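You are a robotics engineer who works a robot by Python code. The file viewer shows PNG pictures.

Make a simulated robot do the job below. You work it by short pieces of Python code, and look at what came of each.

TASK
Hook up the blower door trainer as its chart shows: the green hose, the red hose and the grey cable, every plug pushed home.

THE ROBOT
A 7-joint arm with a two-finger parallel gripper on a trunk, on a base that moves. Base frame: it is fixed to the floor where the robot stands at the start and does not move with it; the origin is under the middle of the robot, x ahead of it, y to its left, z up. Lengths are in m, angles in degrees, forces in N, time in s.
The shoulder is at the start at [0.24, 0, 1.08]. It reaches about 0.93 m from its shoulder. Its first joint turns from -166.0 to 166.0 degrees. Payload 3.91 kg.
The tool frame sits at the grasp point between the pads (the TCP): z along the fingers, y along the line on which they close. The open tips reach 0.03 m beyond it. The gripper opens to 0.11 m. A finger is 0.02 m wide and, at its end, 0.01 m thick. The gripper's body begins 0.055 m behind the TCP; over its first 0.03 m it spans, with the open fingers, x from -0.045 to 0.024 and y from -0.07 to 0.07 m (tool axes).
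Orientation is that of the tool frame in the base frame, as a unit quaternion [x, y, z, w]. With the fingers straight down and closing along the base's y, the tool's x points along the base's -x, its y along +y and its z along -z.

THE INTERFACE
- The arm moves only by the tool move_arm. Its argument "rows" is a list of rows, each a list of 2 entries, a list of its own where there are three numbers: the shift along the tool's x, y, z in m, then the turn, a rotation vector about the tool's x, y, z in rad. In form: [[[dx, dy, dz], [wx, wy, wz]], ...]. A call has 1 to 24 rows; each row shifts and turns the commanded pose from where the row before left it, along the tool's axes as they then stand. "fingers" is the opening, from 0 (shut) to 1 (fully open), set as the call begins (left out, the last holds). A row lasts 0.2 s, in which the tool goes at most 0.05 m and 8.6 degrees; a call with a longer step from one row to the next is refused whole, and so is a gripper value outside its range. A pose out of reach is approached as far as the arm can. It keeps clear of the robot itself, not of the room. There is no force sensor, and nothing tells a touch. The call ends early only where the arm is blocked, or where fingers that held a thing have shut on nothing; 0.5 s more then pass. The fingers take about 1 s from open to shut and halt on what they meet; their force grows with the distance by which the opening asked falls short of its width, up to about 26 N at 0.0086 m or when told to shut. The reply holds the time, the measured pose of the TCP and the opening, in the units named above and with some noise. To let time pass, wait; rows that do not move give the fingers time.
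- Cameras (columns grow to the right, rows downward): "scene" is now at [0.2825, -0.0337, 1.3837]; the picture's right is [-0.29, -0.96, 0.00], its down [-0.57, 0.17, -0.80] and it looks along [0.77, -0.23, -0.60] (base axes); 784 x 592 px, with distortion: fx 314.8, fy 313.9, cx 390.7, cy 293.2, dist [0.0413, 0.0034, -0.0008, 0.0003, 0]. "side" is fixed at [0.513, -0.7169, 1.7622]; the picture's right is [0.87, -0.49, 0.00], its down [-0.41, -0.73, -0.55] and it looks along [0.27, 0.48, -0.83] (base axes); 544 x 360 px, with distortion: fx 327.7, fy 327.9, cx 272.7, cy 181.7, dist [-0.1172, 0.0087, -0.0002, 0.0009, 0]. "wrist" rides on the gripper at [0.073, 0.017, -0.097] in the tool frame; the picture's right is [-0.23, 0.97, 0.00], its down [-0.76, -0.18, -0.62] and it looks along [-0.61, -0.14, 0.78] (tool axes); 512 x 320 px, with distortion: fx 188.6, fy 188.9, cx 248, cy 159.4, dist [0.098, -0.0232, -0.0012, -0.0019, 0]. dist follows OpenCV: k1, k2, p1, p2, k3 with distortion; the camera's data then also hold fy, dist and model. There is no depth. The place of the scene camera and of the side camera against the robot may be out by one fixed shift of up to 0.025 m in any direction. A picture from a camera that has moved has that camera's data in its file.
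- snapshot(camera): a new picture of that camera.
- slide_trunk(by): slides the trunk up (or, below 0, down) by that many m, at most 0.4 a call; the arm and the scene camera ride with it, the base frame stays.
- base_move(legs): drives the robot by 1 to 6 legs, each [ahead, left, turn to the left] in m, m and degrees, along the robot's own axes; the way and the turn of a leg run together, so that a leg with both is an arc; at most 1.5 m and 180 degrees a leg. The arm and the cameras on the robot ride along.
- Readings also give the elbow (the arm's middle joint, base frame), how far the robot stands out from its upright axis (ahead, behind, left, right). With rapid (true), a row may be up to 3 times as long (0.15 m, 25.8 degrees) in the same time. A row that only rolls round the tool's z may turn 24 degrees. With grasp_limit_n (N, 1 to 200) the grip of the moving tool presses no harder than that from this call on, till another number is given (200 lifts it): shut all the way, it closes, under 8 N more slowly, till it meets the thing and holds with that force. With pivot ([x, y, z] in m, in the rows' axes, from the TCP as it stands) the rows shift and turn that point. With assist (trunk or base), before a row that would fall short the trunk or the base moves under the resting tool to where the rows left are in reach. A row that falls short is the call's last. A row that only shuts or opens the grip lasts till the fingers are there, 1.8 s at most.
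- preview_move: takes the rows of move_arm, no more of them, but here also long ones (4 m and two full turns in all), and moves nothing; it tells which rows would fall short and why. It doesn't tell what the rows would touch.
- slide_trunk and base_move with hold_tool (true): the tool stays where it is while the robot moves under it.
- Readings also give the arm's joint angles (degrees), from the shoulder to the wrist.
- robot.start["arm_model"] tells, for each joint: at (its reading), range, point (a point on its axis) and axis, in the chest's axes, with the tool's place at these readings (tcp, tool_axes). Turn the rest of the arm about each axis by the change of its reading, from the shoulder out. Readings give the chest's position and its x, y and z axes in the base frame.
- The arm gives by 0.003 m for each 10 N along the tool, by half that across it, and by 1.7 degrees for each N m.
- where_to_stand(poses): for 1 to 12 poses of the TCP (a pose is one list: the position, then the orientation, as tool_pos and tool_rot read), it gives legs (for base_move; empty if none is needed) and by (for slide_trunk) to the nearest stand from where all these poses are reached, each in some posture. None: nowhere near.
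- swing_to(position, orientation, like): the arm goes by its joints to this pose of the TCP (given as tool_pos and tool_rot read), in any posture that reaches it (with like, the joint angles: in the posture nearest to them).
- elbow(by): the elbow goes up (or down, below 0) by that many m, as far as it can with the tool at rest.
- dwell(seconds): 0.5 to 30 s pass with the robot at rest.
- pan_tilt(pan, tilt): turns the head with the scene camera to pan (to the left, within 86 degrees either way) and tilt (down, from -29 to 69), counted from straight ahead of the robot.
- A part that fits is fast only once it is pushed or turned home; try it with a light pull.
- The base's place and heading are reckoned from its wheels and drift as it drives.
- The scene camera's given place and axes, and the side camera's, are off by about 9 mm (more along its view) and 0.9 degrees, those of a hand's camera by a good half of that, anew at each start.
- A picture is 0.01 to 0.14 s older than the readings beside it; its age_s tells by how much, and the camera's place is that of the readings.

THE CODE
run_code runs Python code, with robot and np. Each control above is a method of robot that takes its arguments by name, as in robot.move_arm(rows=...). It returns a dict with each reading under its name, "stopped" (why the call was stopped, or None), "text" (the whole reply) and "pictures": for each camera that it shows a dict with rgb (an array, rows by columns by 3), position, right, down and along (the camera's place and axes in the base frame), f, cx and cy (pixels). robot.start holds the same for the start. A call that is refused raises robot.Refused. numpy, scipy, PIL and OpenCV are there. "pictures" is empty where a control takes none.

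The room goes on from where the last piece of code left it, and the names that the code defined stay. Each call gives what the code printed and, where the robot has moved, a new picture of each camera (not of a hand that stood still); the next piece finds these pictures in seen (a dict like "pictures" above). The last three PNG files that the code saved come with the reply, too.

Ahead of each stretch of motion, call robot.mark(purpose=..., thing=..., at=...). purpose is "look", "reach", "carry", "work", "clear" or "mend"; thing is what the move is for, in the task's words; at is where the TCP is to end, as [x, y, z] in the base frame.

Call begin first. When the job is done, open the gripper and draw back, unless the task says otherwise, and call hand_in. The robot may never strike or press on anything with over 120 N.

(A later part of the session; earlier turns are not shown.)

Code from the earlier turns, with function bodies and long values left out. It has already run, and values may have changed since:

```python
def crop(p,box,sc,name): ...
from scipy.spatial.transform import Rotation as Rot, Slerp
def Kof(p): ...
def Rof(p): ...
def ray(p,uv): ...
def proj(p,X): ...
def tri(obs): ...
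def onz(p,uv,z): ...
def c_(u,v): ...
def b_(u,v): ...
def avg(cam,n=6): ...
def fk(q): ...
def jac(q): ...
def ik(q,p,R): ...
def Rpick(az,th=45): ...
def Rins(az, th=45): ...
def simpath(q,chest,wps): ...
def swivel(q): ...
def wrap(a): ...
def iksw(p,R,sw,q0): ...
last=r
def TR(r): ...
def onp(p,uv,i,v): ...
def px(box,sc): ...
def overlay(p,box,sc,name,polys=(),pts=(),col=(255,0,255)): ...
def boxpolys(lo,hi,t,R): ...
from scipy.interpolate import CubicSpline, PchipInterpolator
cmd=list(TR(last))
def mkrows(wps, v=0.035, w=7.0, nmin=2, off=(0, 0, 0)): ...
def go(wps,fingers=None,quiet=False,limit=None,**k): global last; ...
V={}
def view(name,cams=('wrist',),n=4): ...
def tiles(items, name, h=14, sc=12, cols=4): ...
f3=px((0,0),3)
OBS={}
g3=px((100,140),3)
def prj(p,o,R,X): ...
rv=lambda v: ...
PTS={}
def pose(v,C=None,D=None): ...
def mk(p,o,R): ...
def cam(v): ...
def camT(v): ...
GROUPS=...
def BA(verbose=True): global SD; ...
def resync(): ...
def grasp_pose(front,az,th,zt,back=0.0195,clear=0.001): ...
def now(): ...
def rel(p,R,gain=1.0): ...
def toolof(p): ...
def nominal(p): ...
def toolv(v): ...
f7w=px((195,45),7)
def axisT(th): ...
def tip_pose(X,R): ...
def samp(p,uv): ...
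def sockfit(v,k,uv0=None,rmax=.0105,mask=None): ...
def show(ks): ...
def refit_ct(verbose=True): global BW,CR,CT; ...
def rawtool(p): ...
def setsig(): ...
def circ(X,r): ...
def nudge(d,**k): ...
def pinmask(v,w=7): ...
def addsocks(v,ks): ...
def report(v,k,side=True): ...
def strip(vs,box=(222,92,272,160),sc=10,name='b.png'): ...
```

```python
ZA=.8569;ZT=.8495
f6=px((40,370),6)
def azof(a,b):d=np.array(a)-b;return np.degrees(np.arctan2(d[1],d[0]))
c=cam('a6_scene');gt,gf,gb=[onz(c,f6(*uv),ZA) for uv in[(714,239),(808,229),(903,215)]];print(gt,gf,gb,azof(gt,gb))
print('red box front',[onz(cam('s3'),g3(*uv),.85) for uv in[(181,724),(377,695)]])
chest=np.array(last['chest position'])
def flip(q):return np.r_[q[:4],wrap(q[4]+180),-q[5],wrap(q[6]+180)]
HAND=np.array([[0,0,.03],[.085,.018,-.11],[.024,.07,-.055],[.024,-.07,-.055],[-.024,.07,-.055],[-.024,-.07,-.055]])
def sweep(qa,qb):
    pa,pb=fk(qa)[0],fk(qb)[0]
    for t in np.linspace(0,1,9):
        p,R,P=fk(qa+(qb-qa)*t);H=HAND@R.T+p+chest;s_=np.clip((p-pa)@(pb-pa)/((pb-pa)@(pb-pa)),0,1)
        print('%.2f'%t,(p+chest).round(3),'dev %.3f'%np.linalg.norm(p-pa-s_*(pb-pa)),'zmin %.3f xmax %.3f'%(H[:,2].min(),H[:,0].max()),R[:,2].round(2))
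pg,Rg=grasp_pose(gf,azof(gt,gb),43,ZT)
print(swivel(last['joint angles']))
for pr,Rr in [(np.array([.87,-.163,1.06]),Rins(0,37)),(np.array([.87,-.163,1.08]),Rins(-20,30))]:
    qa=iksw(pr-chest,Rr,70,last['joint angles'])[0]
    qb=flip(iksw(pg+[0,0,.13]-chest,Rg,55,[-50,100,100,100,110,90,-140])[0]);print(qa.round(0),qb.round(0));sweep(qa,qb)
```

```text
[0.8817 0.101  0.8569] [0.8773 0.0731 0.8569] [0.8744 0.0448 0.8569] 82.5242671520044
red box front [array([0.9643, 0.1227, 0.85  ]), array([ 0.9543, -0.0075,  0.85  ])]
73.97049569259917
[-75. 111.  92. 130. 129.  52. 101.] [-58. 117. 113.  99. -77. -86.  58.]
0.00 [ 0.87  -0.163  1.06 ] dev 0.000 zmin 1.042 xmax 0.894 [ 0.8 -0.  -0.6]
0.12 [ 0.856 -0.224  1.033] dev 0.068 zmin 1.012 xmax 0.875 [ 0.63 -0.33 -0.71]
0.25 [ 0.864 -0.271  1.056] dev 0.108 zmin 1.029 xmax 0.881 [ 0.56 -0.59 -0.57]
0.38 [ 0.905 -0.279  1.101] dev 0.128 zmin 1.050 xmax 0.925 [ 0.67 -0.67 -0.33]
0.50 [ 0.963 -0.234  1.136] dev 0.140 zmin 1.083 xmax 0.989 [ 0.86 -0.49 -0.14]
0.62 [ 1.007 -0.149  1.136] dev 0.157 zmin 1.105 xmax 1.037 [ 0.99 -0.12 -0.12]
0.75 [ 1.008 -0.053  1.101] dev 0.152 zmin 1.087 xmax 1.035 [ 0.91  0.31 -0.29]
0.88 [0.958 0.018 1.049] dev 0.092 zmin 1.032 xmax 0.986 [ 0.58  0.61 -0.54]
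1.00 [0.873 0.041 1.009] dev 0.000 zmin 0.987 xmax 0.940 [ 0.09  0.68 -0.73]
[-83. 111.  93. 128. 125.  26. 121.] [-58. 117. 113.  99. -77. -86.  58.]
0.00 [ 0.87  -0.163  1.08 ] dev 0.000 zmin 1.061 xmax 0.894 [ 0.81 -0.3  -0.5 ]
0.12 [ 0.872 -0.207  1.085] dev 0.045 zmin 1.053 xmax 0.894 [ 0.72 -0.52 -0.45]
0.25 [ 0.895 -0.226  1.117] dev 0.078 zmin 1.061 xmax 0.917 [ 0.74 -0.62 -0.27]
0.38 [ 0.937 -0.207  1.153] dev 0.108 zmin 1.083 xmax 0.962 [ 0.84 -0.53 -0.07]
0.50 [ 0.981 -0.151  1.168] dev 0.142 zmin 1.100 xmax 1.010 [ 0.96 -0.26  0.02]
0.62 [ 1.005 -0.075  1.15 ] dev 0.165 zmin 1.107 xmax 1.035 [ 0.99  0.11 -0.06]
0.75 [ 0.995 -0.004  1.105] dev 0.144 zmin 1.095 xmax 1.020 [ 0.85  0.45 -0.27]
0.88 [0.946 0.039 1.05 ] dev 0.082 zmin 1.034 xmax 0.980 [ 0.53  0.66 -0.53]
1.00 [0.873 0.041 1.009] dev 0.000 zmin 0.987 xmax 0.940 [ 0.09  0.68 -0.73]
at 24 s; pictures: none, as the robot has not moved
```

```python
def fingers(f,**k):
    global last
    last=robot.move_arm(rows=[[[0,0,0],[0,0,0]]],fingers=f,**k);print('t',last['time'],'grip',last['grip_width'],last['stopped'])
robot.mark(purpose='clear',thing='green hose plug in A REF',at=[.87,-.163,1.08])
fingers(.25)
go([(cmd[0]+[-.035,0,.03],cmd[1]),(np.array([.87,-.163,1.08]),Rins(-18,31))])
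p=view('a15',('wrist','scene','side'))
crop(V['a15_side'],(240,100,380,220),7,'b.png')
```

```text
t 24.8 grip 0.028 None
t 26.3 rows 5 pos [ 0.8718 -0.1645  1.084 ] err mm [ 1.8 -1.5  4. ] deg [0.07 0.2  0.18] grip 0.028 q [-81.7, 108.5, 90.4, 128.3, 123.3, 31.6, 122.1] chest [0.2467, -0.2198, 1.14]
cam in tool(meas) [ 0.0732  0.0185 -0.0982] in tool(cmd) [ 0.0683  0.0172 -0.0987]
at 26 s; pictures: scene, wrist, side, b.png
```

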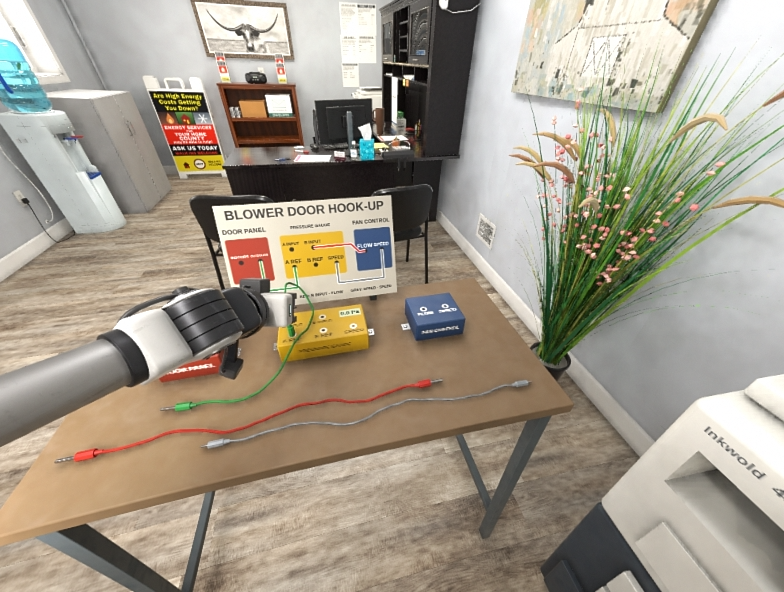

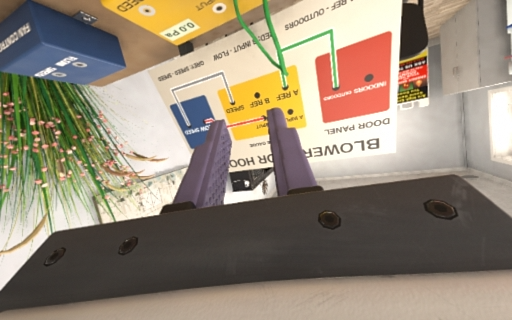

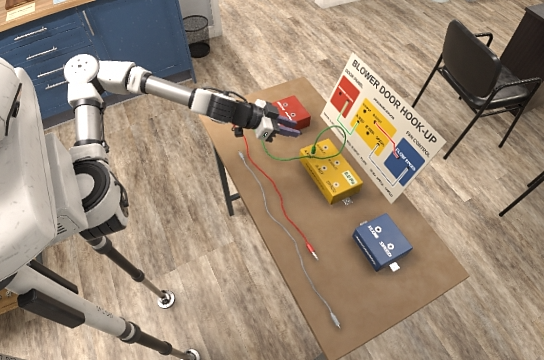

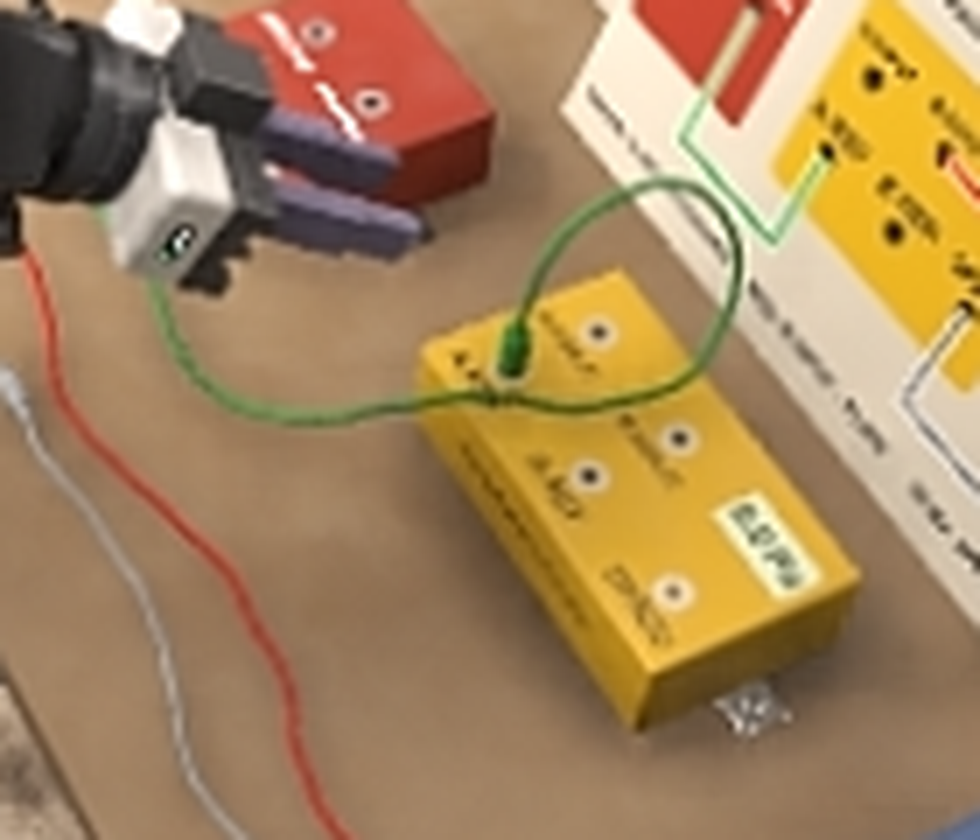

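```python
print('loop top',tri([(cam('a15_scene'),(291,283)),(cam('a15_side'),px((240,100),7)(640,188))]))
pg,Rg=grasp_pose(gf,82.5,43,ZT)
pt=pg+[0,0,.12]
qb=flip(iksw(pt-chest,Rg,58,[-50,100,100,100,110,90,-140])[0]);sweep(np.array(last['joint angles']),qb)
robot.mark(purpose='reach',thing='green hose, other plug',at=pg.round(4).tolist())
last=robot.swing_to(position=pt.tolist(),orientation=Rot.from_matrix(Rg).as_quat().tolist(),like=qb.tolist());print(last['text'])
cmd[0],cmd[1]=pt,Rg
p=view('b1',('wrist','scene','side'))
crop(p,(0,0,512,240),3,'a.png')
```

```text
loop top (array([ 1.02  , -0.1815,  1.0227]), [0.0009793513994733633, 0.0009793513994732167])
0.00 [ 0.873 -0.168  1.084] dev 0.000 zmin 1.068 xmax 0.897 [ 0.81 -0.27 -0.52]
0.12 [ 0.872 -0.218  1.086] dev 0.050 zmin 1.056 xmax 0.893 [ 0.71 -0.52 -0.48]
0.25 [ 0.892 -0.241  1.118] dev 0.083 zmin 1.063 xmax 0.914 [ 0.71 -0.64 -0.28]
0.38 [ 0.934 -0.223  1.155] dev 0.109 zmin 1.085 xmax 0.958 [ 0.82 -0.57 -0.08]
0.50 [ 0.98  -0.167  1.169] dev 0.137 zmin 1.102 xmax 1.009 [ 0.95 -0.31  0.02]
0.62 [ 1.008 -0.089  1.149] dev 0.162 zmin 1.108 xmax 1.038 [ 1.    0.07 -0.05]
0.75 [ 0.998 -0.014  1.1  ] dev 0.145 zmin 1.090 xmax 1.024 [ 0.87  0.42 -0.27]
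0.88 [0.949 0.034 1.042] dev 0.084 zmin 1.026 xmax 0.982 [ 0.54  0.65 -0.53]
1.00 [0.873 0.041 0.999] dev 0.000 zmin 0.977 xmax 0.940 [ 0.09  0.68 -0.73]
time: 31.1
tool_pos: [0.8726, 0.0405, 1.0006]
tool_rot: [0.7, 0.614, 0.276, -0.239]
grip_width: 0.028
joint angles: [-59.3, 111.8, 108.4, 98.9, -71.7, -90.5, 58.4]
elbow: [0.5472, 0.0566, 1.2628]
trunk travel left (down, up): [-0.655, 0.027]
robot x, y, heading: [0.1086, -0.2209, 0.3]
stands out: [0.82, 0.34, 0.352, 0.34]
chest position: [0.2466, -0.2198, 1.1397]
chest axes: [[1.0, 0.0048, 0.0], [-0.0048, 1.0, 0.0], [0.0, 0.0, 1.0]]
head pan, tilt: [-16.7, 36.7]
cam in tool(meas) [ 0.0729  0.0176 -0.0967] in tool(cmd) [ 0.074   0.0167 -0.0978]
at 31 s; pictures: scene, wrist, side, a.png
```

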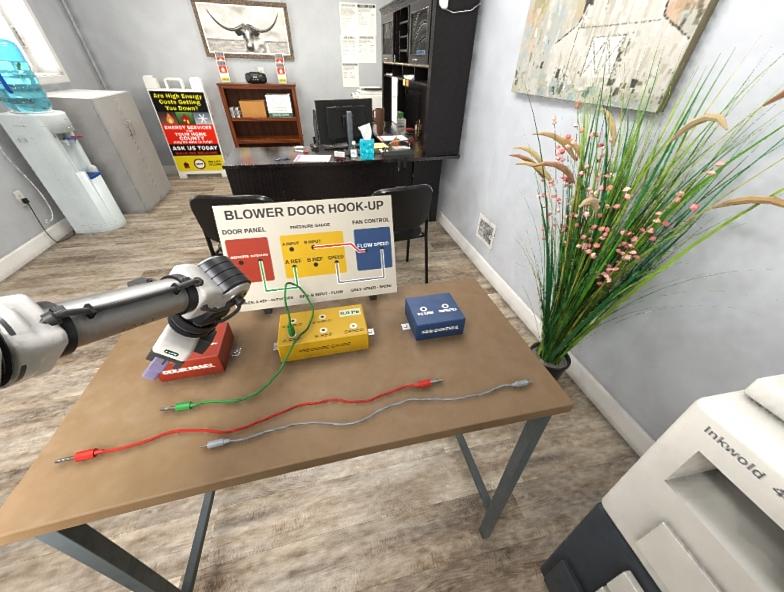

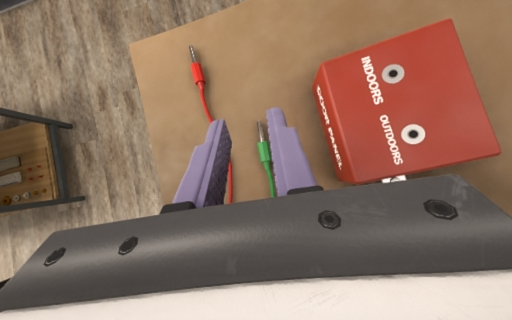

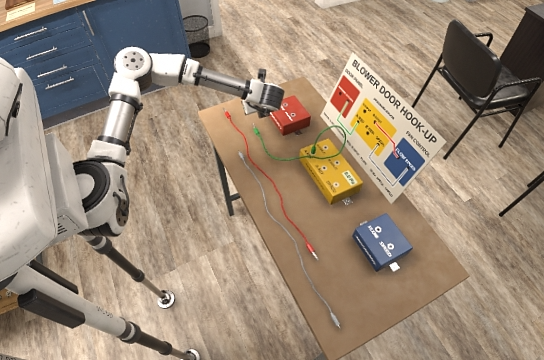

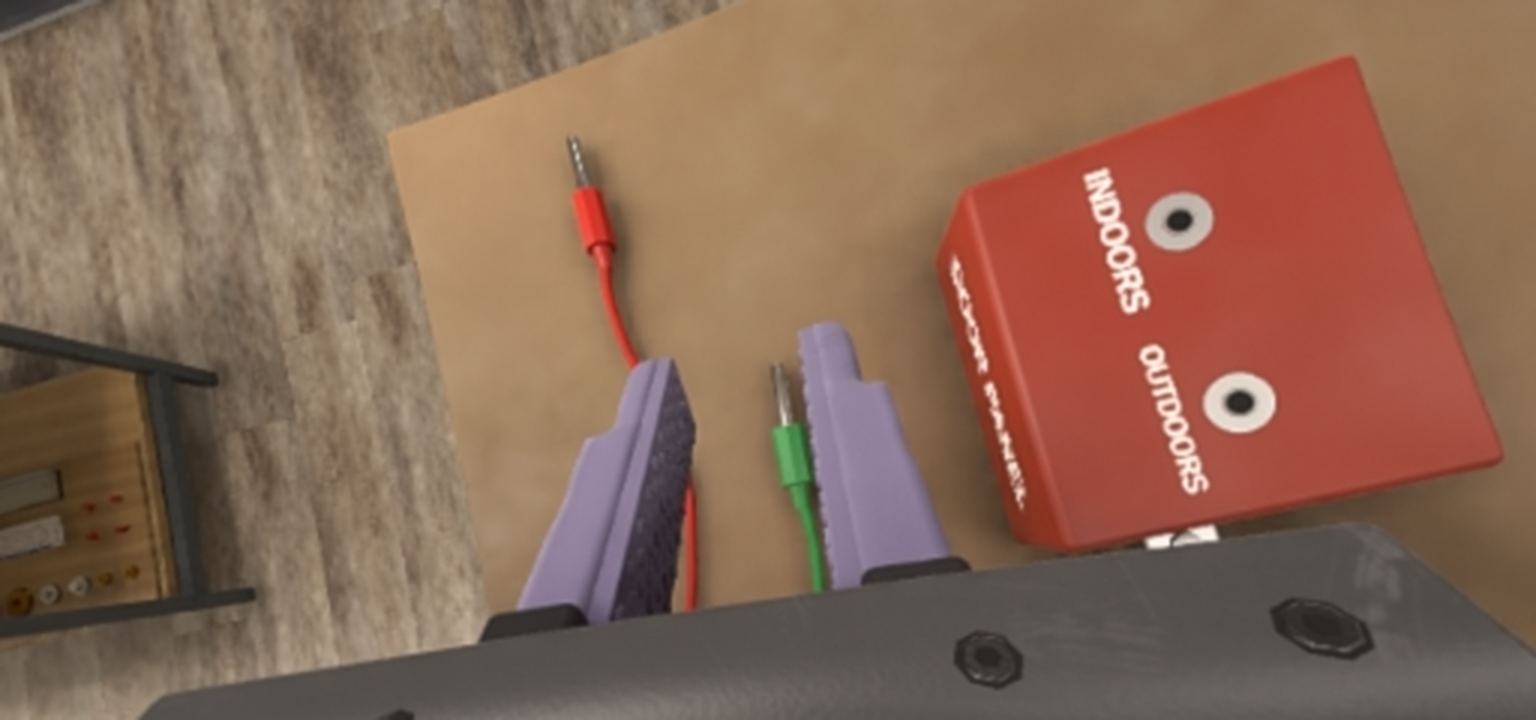

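```python
refit_ct()
OBS['b1']={'OUTDOOR':sockfit('b1','OUTDOOR',f3(1240,402)),'INDOOR':sockfit('b1','INDOOR',f3(1180,220)),'NL':f3(387,134),'rLtip':f3(572,136),'rLf':f3(587,191)}
for k,uv in OBS['b1'].items():print(k,np.array(uv)-proj(cam('b1'),PTS[k])[0])
OBS['b1'].update({'gL2tip':f3(777,363),'gL2f':f3(789,428)})
OBS['a6_scene']={'gL2tip':f6(714,239),'gL2f':f6(808,229)};GROUPS[4][0].extend(['gL2tip','gL2f'])
OBS['b1_scene']={k:sockfit('b1_scene',k,rmax=.012) for k in('FLOW','FSPEED','SPEED','B_REF','B_IN')}
BA();show(['NL','OUTDOOR','INDOOR','gL2tip','gL2f','rLtip','rLf','FLOW','FSPEED'])
c=cam('b1');gt,gf,gb=[onz(c,f3(*uv),ZA) for uv in[(777,363),(789,428),(798,482)]];print(gt,gf,gb,azof(gt,gb))
tiles([(V['b1'],uv,k) for k,uv in OBS['b1'].items()]+[(V['b1'],f3(798,482),'b')],'b.png',h=13,sc=10)
```

```text
CT [ 0.0727  0.0172 -0.0971] BW [-0.0002 -0.0001  0.0009] res mm [0.635  0.8402 0.9273]
OUTDOOR [2.969  0.7378]
INDOOR [ 3.1437 -0.6636]
NL [1.1294 0.229 ]
rLtip [0.8763 0.71  ]
rLf [2.178  0.2209]
a1 rms 0.13 {}
w1 rms 0.19 {}
a1_scene rms 0.27 {}
s3 rms 0.19 {}
s0 rms 0.21 {}
d rms 0.23 {}
a2 rms 0.08 {}
a3 rms 0.09 {}
a4 rms 0.05 {}
a5 rms 0.16 {}
a6 rms 0.16 {}
a7 rms 0.07 {}
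a8 rms 0.08 {}
a9 rms 0.09 {}
a10 rms 0.06 {}
a11 rms 0.14 {}
a12 rms 0.08 {}
a13 rms 0.04 {}
a14 rms 0.05 {}
b1 rms 0.32 {}
a6_scene rms 0.98 {'gL2f': [1.8, -0.4]}
b1_scene rms 0.16 {}
wrist [ 0.7  2.  11.5 -2.4 -6.3 -4.6] +- [0.2 0.4 0.4 1.6 1.1 1.3]
scene [-17.1   7.2   8.8  -1.9  -2.4 -15.9] +- [1.6 1.9 0.9 2.3 1.8 1. ]
side [-3.8 -5.6  5.9 13.2  0.6 -3.2] +- [3.8 4.  1.8 3.4 3.5 2.3]
odo [-1.4  0.5  3.3] +- [0.6 1.2 1.2]
fing [-0.3  0.7 -0. ] +- [0.1 0.2 0.4]
NL [0.7273 0.2758 0.848 ] [0.8 1.1 0.8]
OUTDOOR [1.013  0.0226 0.9058] [0.6 0.6 0.6]
INDOOR [1.0158 0.0826 0.9057] [0.6 0.7 0.6]
gL2tip [0.8816 0.0984 0.8572] [0.7 0.8 0.8]
gL2f [0.8776 0.069  0.8571] [0.8 0.9 0.8]
rLtip [0.8215 0.2319 0.8575] [0.7 1.  0.8]
rLf [0.8199 0.2054 0.857 ] [0.7 0.9 0.8]
FLOW [ 0.9871 -0.4975  0.9051] [1.1 0.8 0.7]
FSPEED [ 0.9834 -0.5578  0.9051] [0.8 0.4 0.7]
[0.8817 0.0978 0.8569] [0.8782 0.0679 0.8569] [0.8748 0.0436 0.8569] 82.70853485214708
at 31 s; pictures: b.png
```

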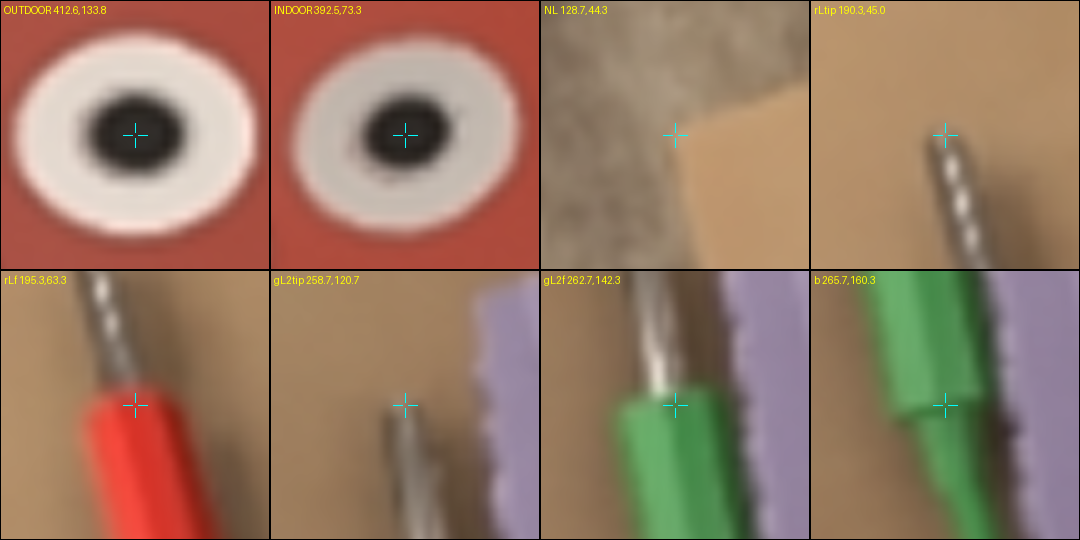

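```python
OBS['a6_scene'].pop('gL2f')
TH=43
pg,Rg=grasp_pose(gt,82.7,TH,ZT,back=.048);print(pg)
go([(pg+[0,0,.002],Rg)],fingers=.3,v=.022)
p=view('b2',('wrist',))
OBS['b2']={}
def pickrep(v):
    t,R=toolv(v);print('C1',t+R@[-.01,0,.03],'tool-goal',(t-pg)*1e3)
    overlay(cam(v),(195,45,315,180),7,'a.png',pts=[gt,gf,gb])
pickrep('b2')
```

```text
[0.874  0.0371 0.8793]
t 32.7 rows 6 pos [0.8746 0.0376 0.8824] err mm [0.6 0.5 1.1] deg [ 0.08 -0.17 -0.26] grip 0.0326 q [-56.1, 99.2, 115.0, 96.0, -60.4, -88.7, 52.4] chest [0.2467, -0.2197, 1.1402]
cam in tool(meas) [ 0.0736  0.0172 -0.0976] in tool(cmd) [ 0.0745  0.0174 -0.0983]
C1 [0.8764 0.0508 0.8537] tool-goal [0.6401 0.572  3.1605]
at 33 s; pictures: scene, wrist, side, a.png
```

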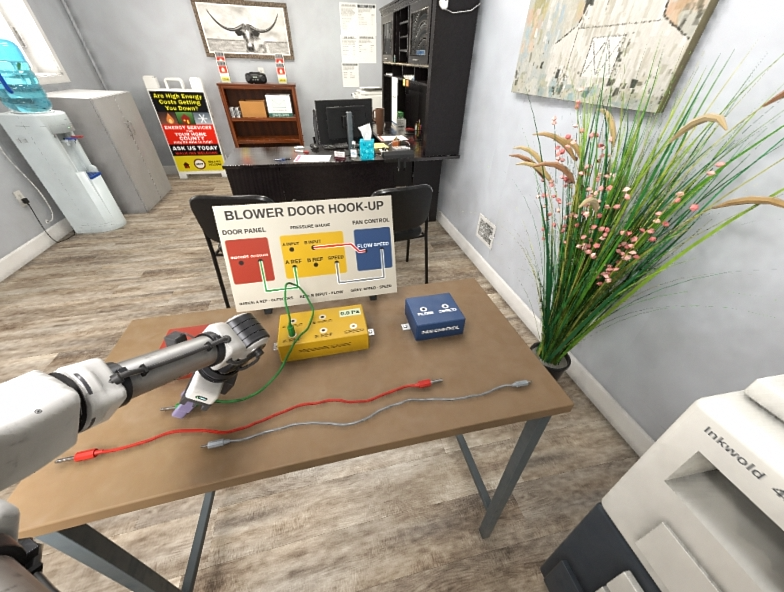

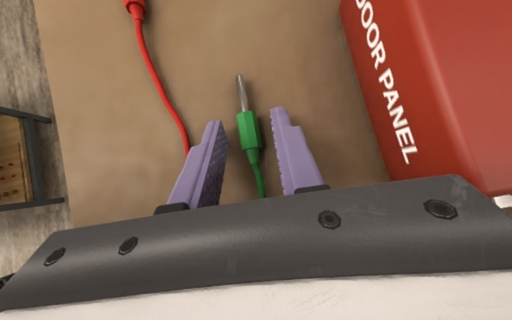

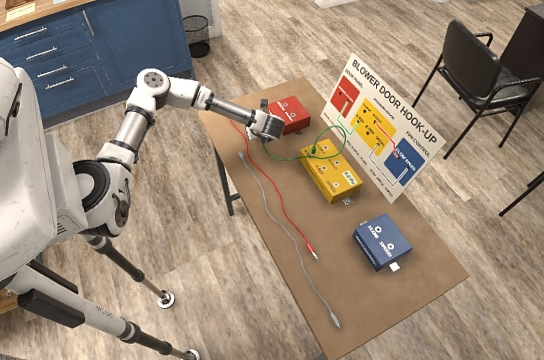

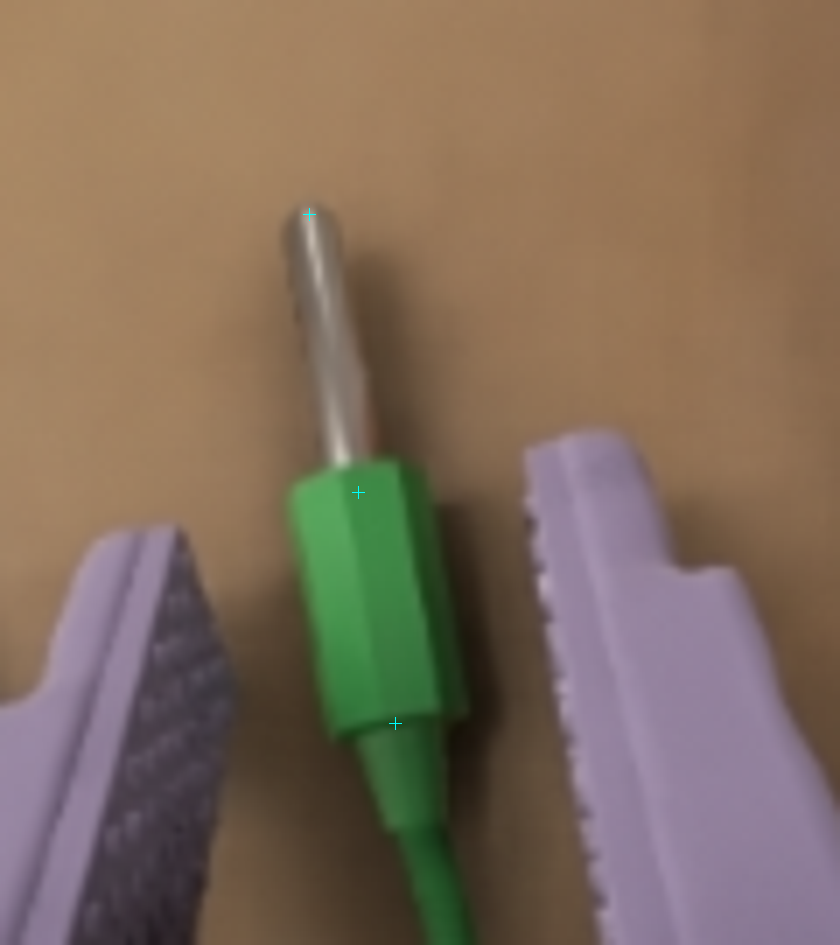

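```python
nudge([-.3,-.2,-3.2],fingers=0,nmin=1)
p=view('b3',('wrist',));pickrep('b3')
print('a4 C1',toolv('a4')[0]+toolv('a4')[1]@[-.01,0,.03])
strip(['a4','b3'],(222,60,272,165),9)
```

```text
t 33.4 rows 1 pos [0.8752 0.0377 0.8781] err mm [1.5 0.8 0. ] deg [ 0.08 -0.17 -0.26] grip 0.0127 q [-56.0, 98.9, 115.2, 95.9, -60.1, -88.6, 52.2] chest [0.2466, -0.2181, 1.1404]
cam in tool(meas) [ 0.0741  0.0159 -0.0986] in tool(cmd) [ 0.0746  0.0169 -0.0981]
C1 [0.8763 0.0508 0.8499] tool-goal [ 0.5433  0.6511 -0.6299]
a4 C1 [ 0.8791 -0.5714  0.8499]
at 33 s; pictures: scene, wrist, side, a.png, b.png
```

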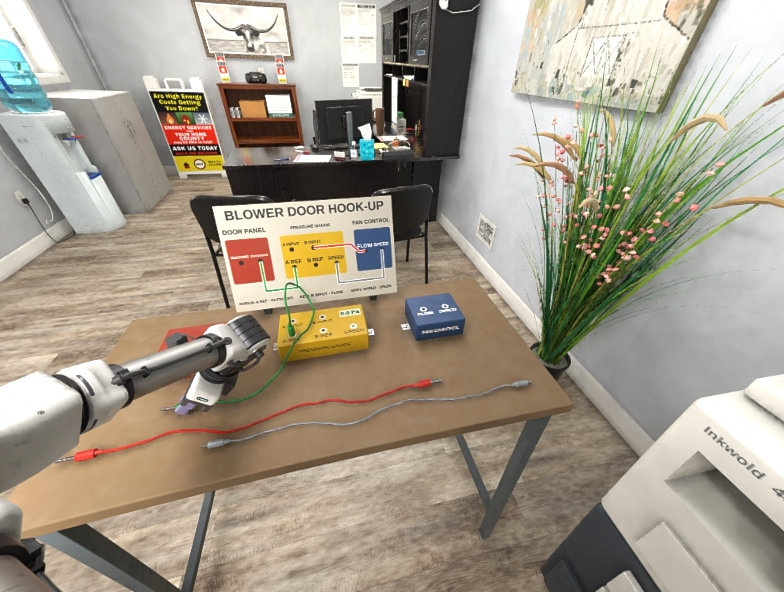

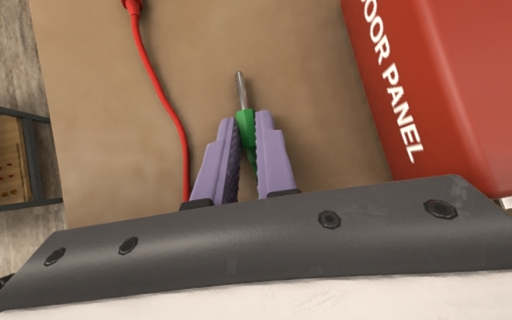

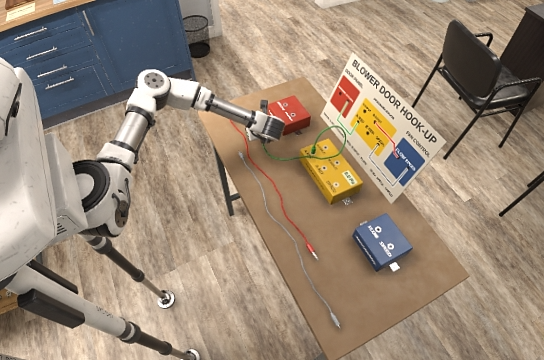

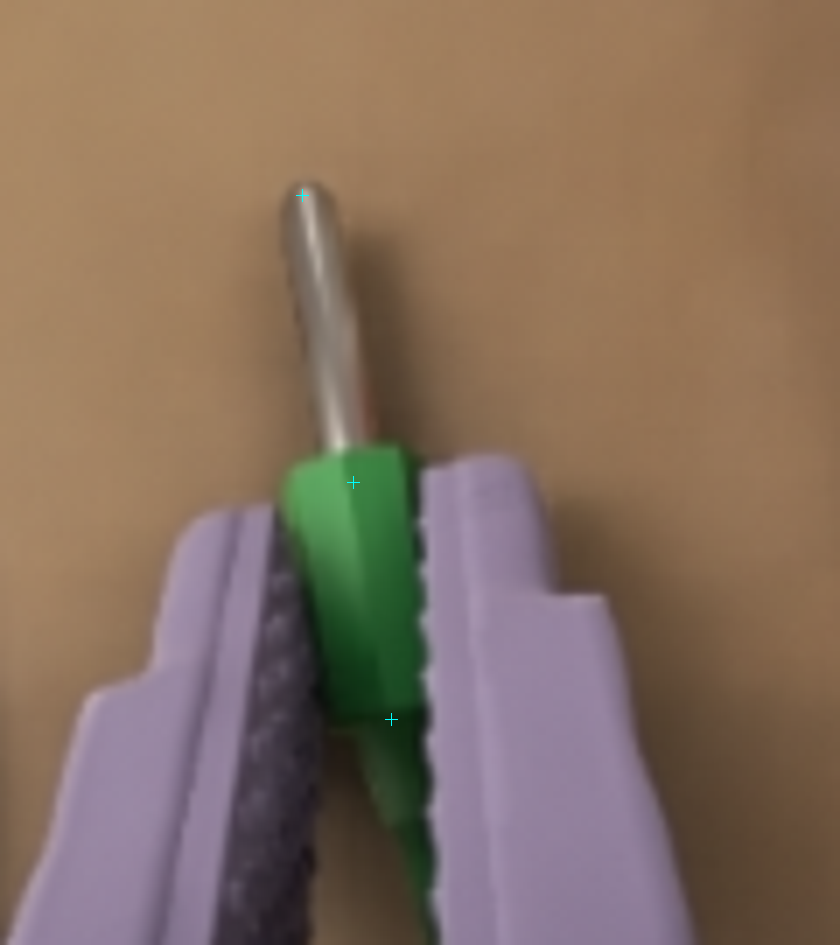

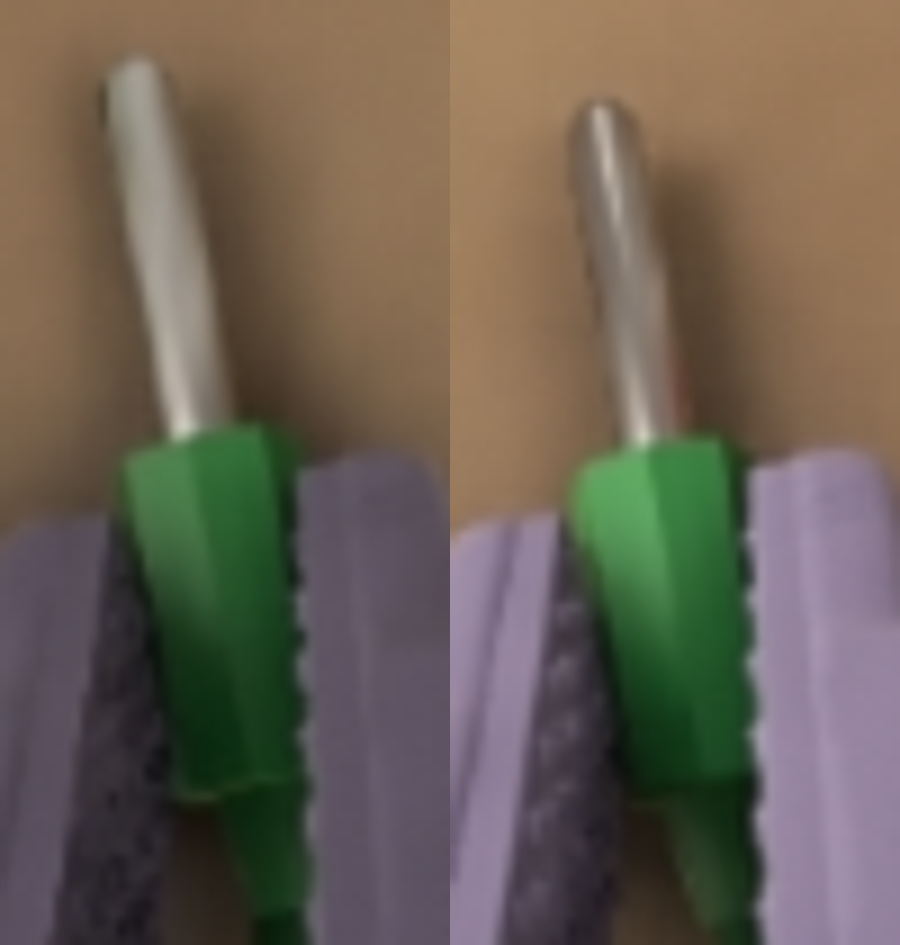

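```python
def inhand(v,tip,back,za,pin=.030):
    t,R=toolv(v);T=R.T@(onz(cam(v),f7w(*tip),za)-t);B=R.T@(onz(cam(v),f7w(*back),za)-t)
    a=(T-B)/np.linalg.norm(T-B);print('tip',T,'back',B,'len',np.linalg.norm(T-B),'theta',np.degrees(np.arctan2(a[2],a[0])),'C2 margin',(T-pin*a-[.01,0,.03])@a)
    return {'tip':T,'f':T-pin*a,'b':B}
_=inhand('a4',(295,150),(392,712),ZA)
HP=inhand('b3',(305,180),(392,718),ZA-.0003)
X=PTS['OUTDOOR']
wps=[(cmd[0]+[0,0.0,.045],cmd[1]),tip_pose(X+[-.03,.005,.04],Rins(0,TH)),tip_pose(X+[0,0,.006],Rins(0,TH))]
rows=mkrows(wps,off=HP['tip'],v=.03)
def trace(rows,every=2):
    p,R=cmd[0].copy(),cmd[1].copy()
    for i,(d,w) in enumerate(rows):
        p=p+R@d;R=R@rv(w)
        if i%every==0:H=HAND@R.T+p;print(i,'tip',(p+R@HP['tip']).round(3),'cam',H[1].round(3),'bodymin',H[2:][H[2:,2].argmin()].round(3))
trace(rows);pv=robot.preview_move(rows=rows)['text'];print(len(rows),pv)
if 'every row' in pv:
    robot.mark(purpose='carry',thing='green hose plug to OUTDOORS',at=wps[-1][0].round(4).tolist())
    go(wps,off=HP['tip'],v=.03)
    p=view('b4',('wrist','side'))
    addsocks('b4',['OUTDOOR','INDOOR']);BA(False);e=report('b4','OUTDOOR');strip(['b3','b4'],(222,60,272,165),9)
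```

```text
tip [ 0.0341 -0.      0.0543] back [-0.0105 -0.0004  0.0209] len 0.0556598048635676 theta 36.88776409620579 C2 margin 0.0038125097499858117
tip [ 0.0303 -0.0002  0.0585] back [-0.0107 -0.0005  0.0202] len 0.05615322571381541 theta 43.073498192434116 C2 margin 0.004314410419212595
0 tip [0.881 0.099 0.877] cam [0.89  0.022 1.037] bodymin [ 0.936 -0.027  0.923]
2 tip [0.882 0.098 0.908] cam [0.884 0.036 1.074] bodymin [ 0.803 -0.012  0.957]
4 tip [0.885 0.094 0.918] cam [0.872 0.057 1.092] bodymin [ 0.817 -0.019  0.974]
6 tip [0.891 0.087 0.926] cam [0.859 0.073 1.101] bodymin [ 0.832 -0.027  0.992]
8 tip [0.901 0.078 0.933] cam [0.845 0.084 1.102] bodymin [ 0.849 -0.033  1.008]
10 tip [0.912 0.068 0.938] cam [0.833 0.088 1.096] bodymin [ 0.834 -0.004  1.019]
12 tip [0.927 0.057 0.942] cam [0.823 0.086 1.084] bodymin [ 0.849 -0.014  1.023]
14 tip [0.943 0.046 0.944] cam [0.818 0.078 1.066] bodymin [ 0.865 -0.025  1.026]
16 tip [0.962 0.036 0.945] cam [0.817 0.064 1.044] bodymin [ 0.884 -0.034  1.027]
18 tip [0.983 0.028 0.946] cam [0.823 0.046 1.021] bodymin [0.904 0.098 1.028]
20 tip [1.013 0.023 0.912] cam [0.852 0.041 0.987] bodymin [0.934 0.093 0.994]
21 every row is in reach
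t 38.1 rows 21 pos [0.9904 0.0233 0.974 ] err mm [-0.5  0.4  0.2] deg [-0.16 -0.03 -0.2 ] grip 0.0126 q [-71.0, 76.3, 80.7, 91.8, -60.4, -54.8, -22.0] chest [0.2468, -0.218, 1.1414]
cam in tool(meas) [ 0.0737  0.0176 -0.0971] in tool(cmd) [ 0.0739  0.0185 -0.0974]
OUTDOOR [1.0126 0.0223 0.906 ] tip - socket [-0.1669  1.1385  5.232 ] front [-0.2476  1.0893 35.2319] axis [ 0.0027  0.0016 -1.    ] tool-cmd [-0.5846  0.9847 -0.5802]
at 38 s; pictures: scene, wrist, side, a.png, b.png
```

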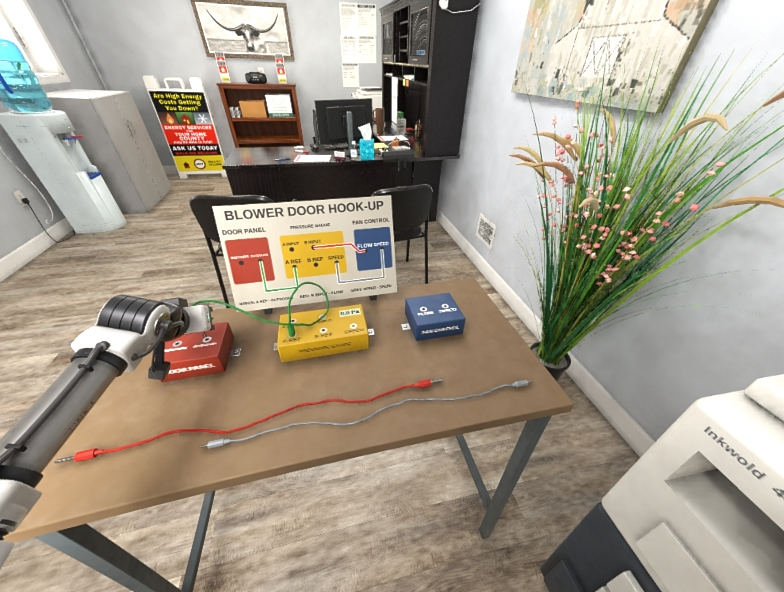

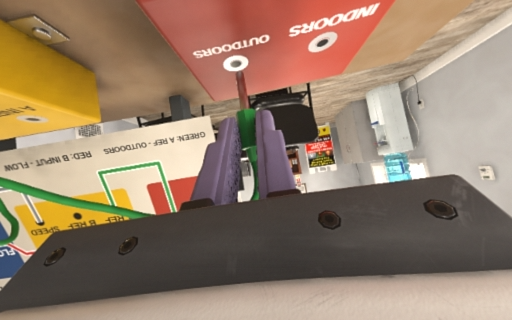

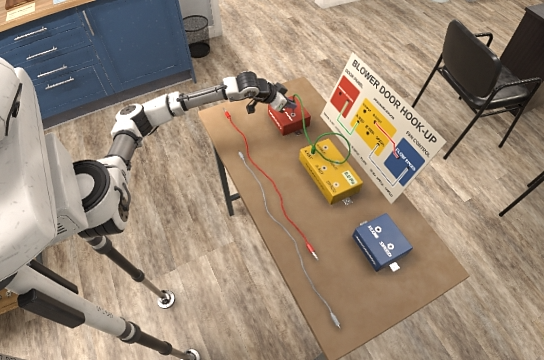

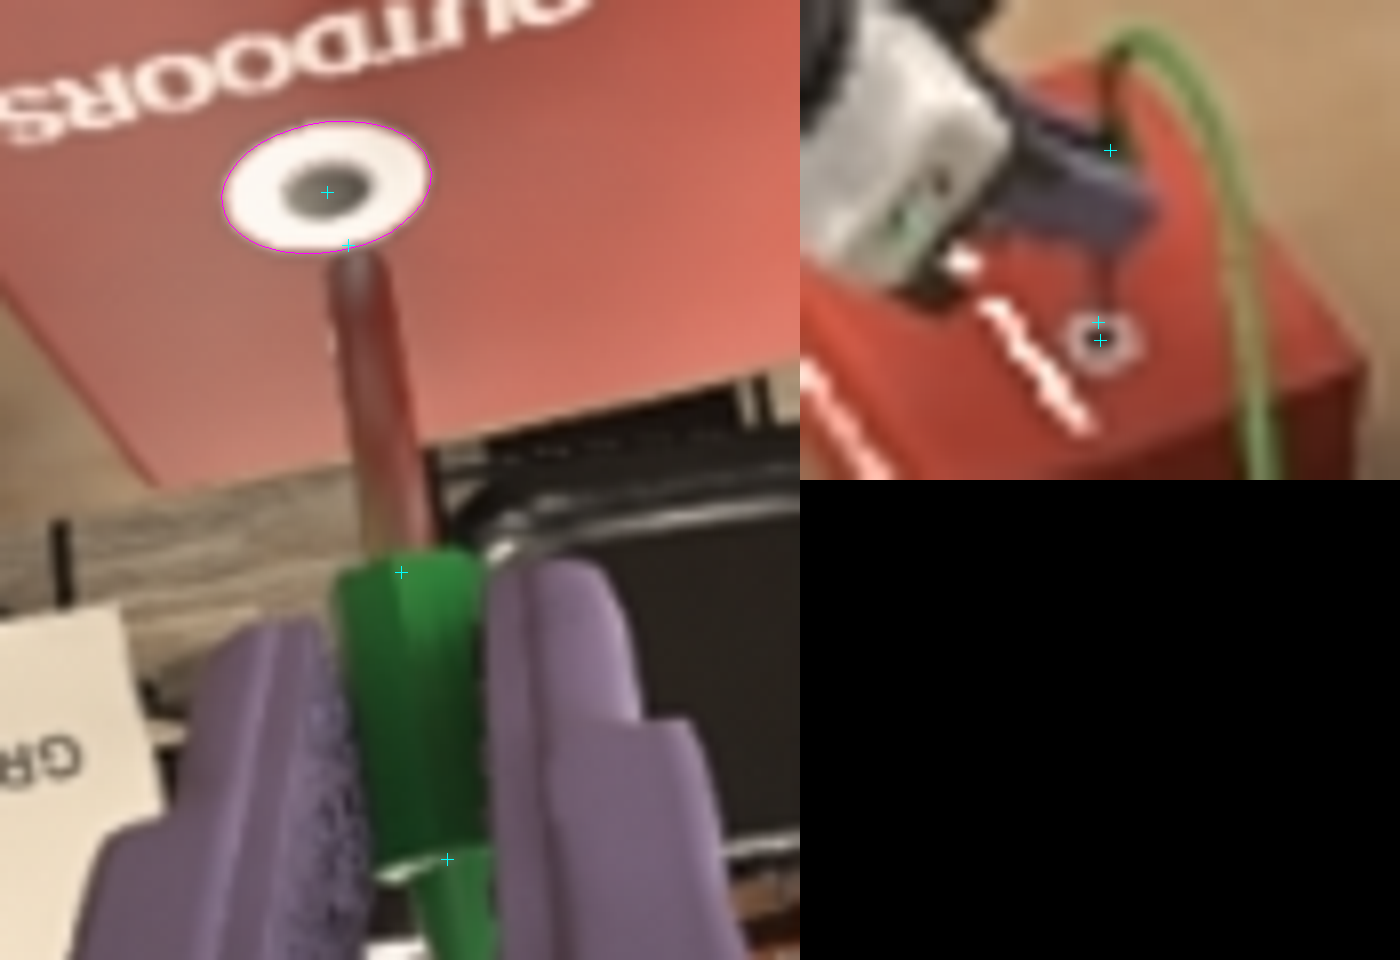

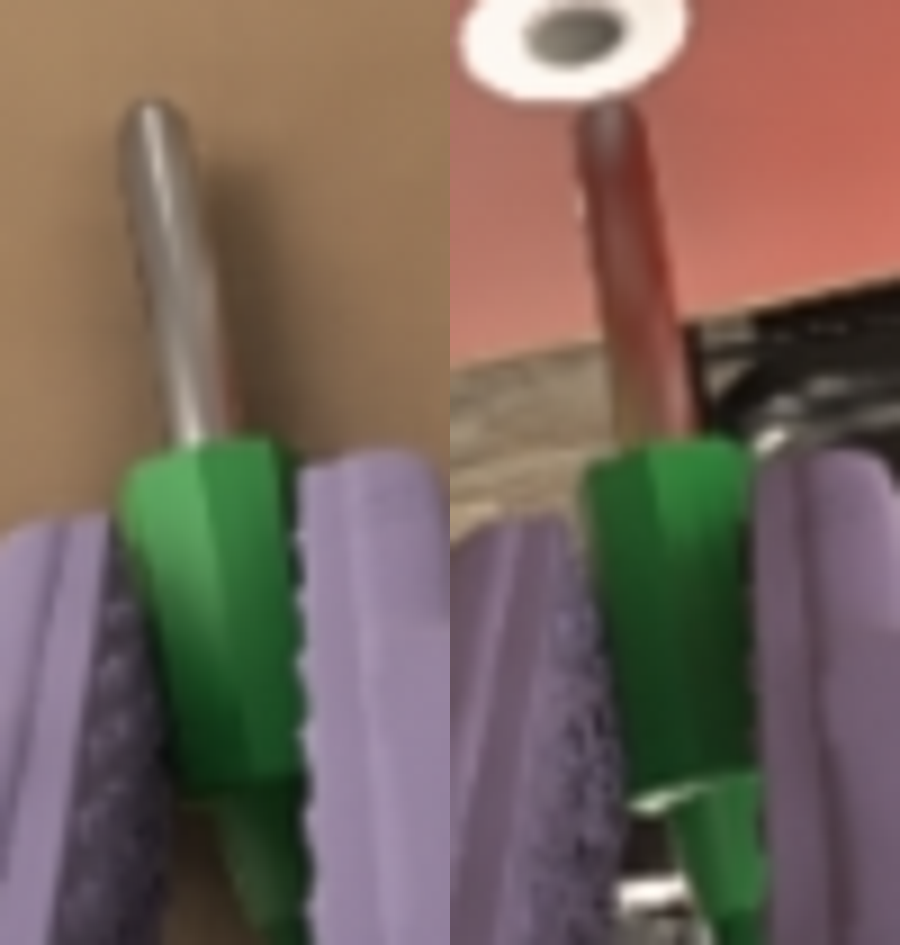

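```python
view('b4',('scene',))
crop(V['b4_scene'],(170,265,380,370),7,'a.png');crop(V['b4_side'],(275,85,375,200),9,'b.png')
```

```text
cam in tool(meas) [ 0.0737  0.0176 -0.0971] in tool(cmd) [ 0.0739  0.0185 -0.0974]
at 38 s; pictures: a.png, b.png
```

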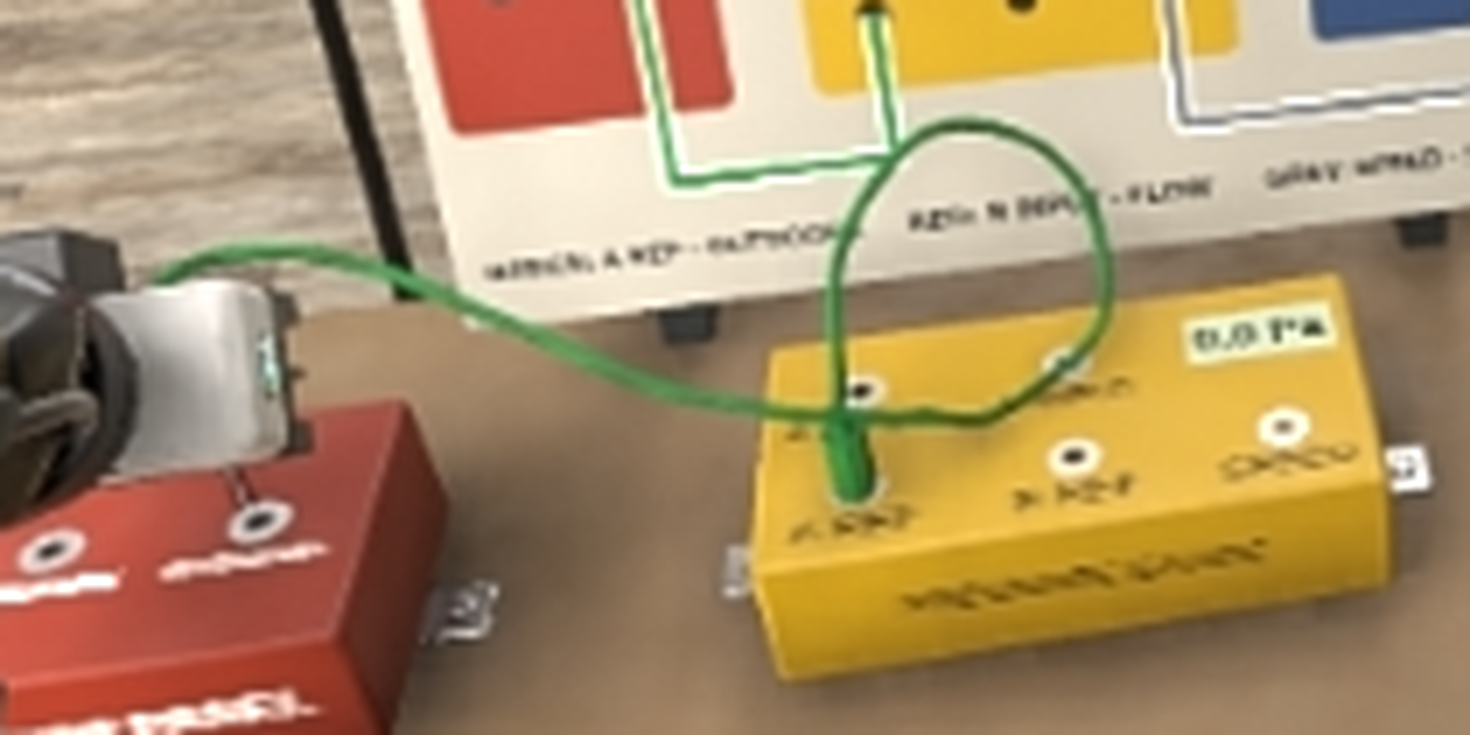

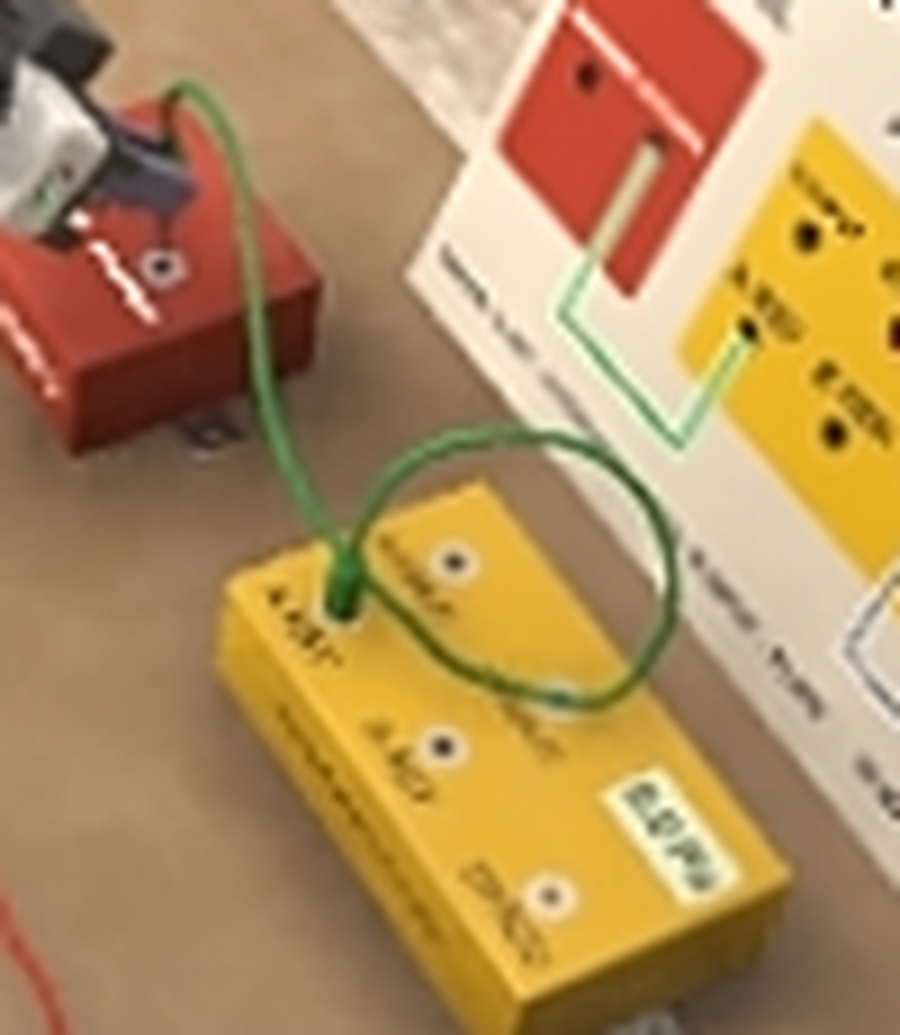

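```python
def dense(P,n=20):
    P=np.array(P,float);t=np.r_[0,np.cumsum(np.linalg.norm(np.diff(P,axis=0),axis=1))];return CubicSpline(t,P)(np.linspace(0,t[-1],n*len(P)))
def curve3(va,A,vb,B,zr=(.84,1.15)):
    ca,cb=cam(va),cam(vb);Bd=dense(B);ob=cb['position'];db=np.array([ray(cb,u)[1] for u in Bd])
    for a in A:
        oa,da=ray(ca,a);n=np.cross(da,ob-oa);sg=db@n;out=[]
        for i in np.where(sg[:-1]*sg[1:]<=0)[0]:
            X=tri([(ca,a),(cb,Bd[i])])[0]
            if zr[0]<X[2]<zr[1]:out.append((round(i/20,1),X.round(3).tolist()))
        print(np.round(a,1),out)
fa=px((170,265),7);fb=px((275,85),9)
A=[fa(*u) for u in[(837,380),(833,300),(850,220),(895,155),(965,122),(1040,148),(1090,205),(1108,280),(1085,350),(1030,395),(985,418),(900,416),(800,413),(700,400),(600,365),(450,300),(300,252)]]
B=[fb(*u) for u in[(350,555),(372,500),(420,455),(490,436),(560,440),(625,473),(665,530),(673,600),(655,660),(620,695),(580,705),(520,693),(470,678),(420,635),(370,590),(325,525),(280,450),(258,360),(250,250),(235,150),(185,85)]]
curve3('b4_scene',A,'b4_side',B)
```

```text
[289.1 318.9] [(np.float64(0.4), [0.978, -0.166, 0.955]), (np.float64(14.1), [0.959, -0.168, 0.97])]
[288.6 307.4] [(np.float64(1.4), [0.987, -0.169, 0.98]), (np.float64(5.6), [1.142, -0.151, 0.861]), (np.float64(15.1), [0.934, -0.175, 1.021])]
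[291. 296.] [(np.float64(2.6), [1.011, -0.177, 0.993]), (np.float64(4.4), [1.081, -0.171, 0.943]), (np.float64(15.8), [0.916, -0.187, 1.061])]
[297.4 286.7] [(np.float64(16.0), [0.901, -0.203, 1.091])]
[307.4 282. ] [(np.float64(2.2), [0.963, -0.22, 1.057]), (np.float64(4.6), [1.04, -0.218, 1.006]), (np.float64(15.7), [0.889, -0.222, 1.106])]
[318.1 285.7] [(np.float64(0.9), [0.918, -0.24, 1.075]), (np.float64(6.0), [1.054, -0.24, 0.982]), (np.float64(14.6), [0.89, -0.24, 1.094])]
[325.3 293.9] [(np.float64(7.2), [1.052, -0.255, 0.956]), (np.float64(13.4), [0.904, -0.251, 1.063])]
[327.9 304.6] [(np.float64(8.2), [1.044, -0.257, 0.926]), (np.float64(11.8), [0.938, -0.254, 1.009])]
[324.6 314.6] [(np.float64(9.0), [1.036, -0.245, 0.901]), (np.float64(10.8), [0.977, -0.245, 0.951])]
[316.7 321. ] [(np.float64(8.9), [1.067, -0.223, 0.858]), (np.float64(11.0), [0.989, -0.224, 0.925])]
[310.3 324.3] [(np.float64(11.4), [0.992, -0.208, 0.915])]
[298.1 324. ] [(np.float64(12.9), [0.973, -0.183, 0.939])]
[283.9 323.6] [(np.float64(0.4), [0.991, -0.151, 0.932]), (np.float64(14.2), [0.97, -0.153, 0.95])]
[269.6 321.7] [(np.float64(1.6), [1.045, -0.111, 0.9]), (np.float64(15.4), [0.968, -0.126, 0.963])]
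[255.3 316.7] [(np.float64(16.6), [0.975, -0.1, 0.979])]
[233.9 307.4] [(np.float64(18.4), [0.994, -0.06, 0.997])]
[212.4 300.6] [(np.float64(20.0), [1.008, -0.022, 1.013])]
at 38 s; pictures: none, as the robot has not moved
```

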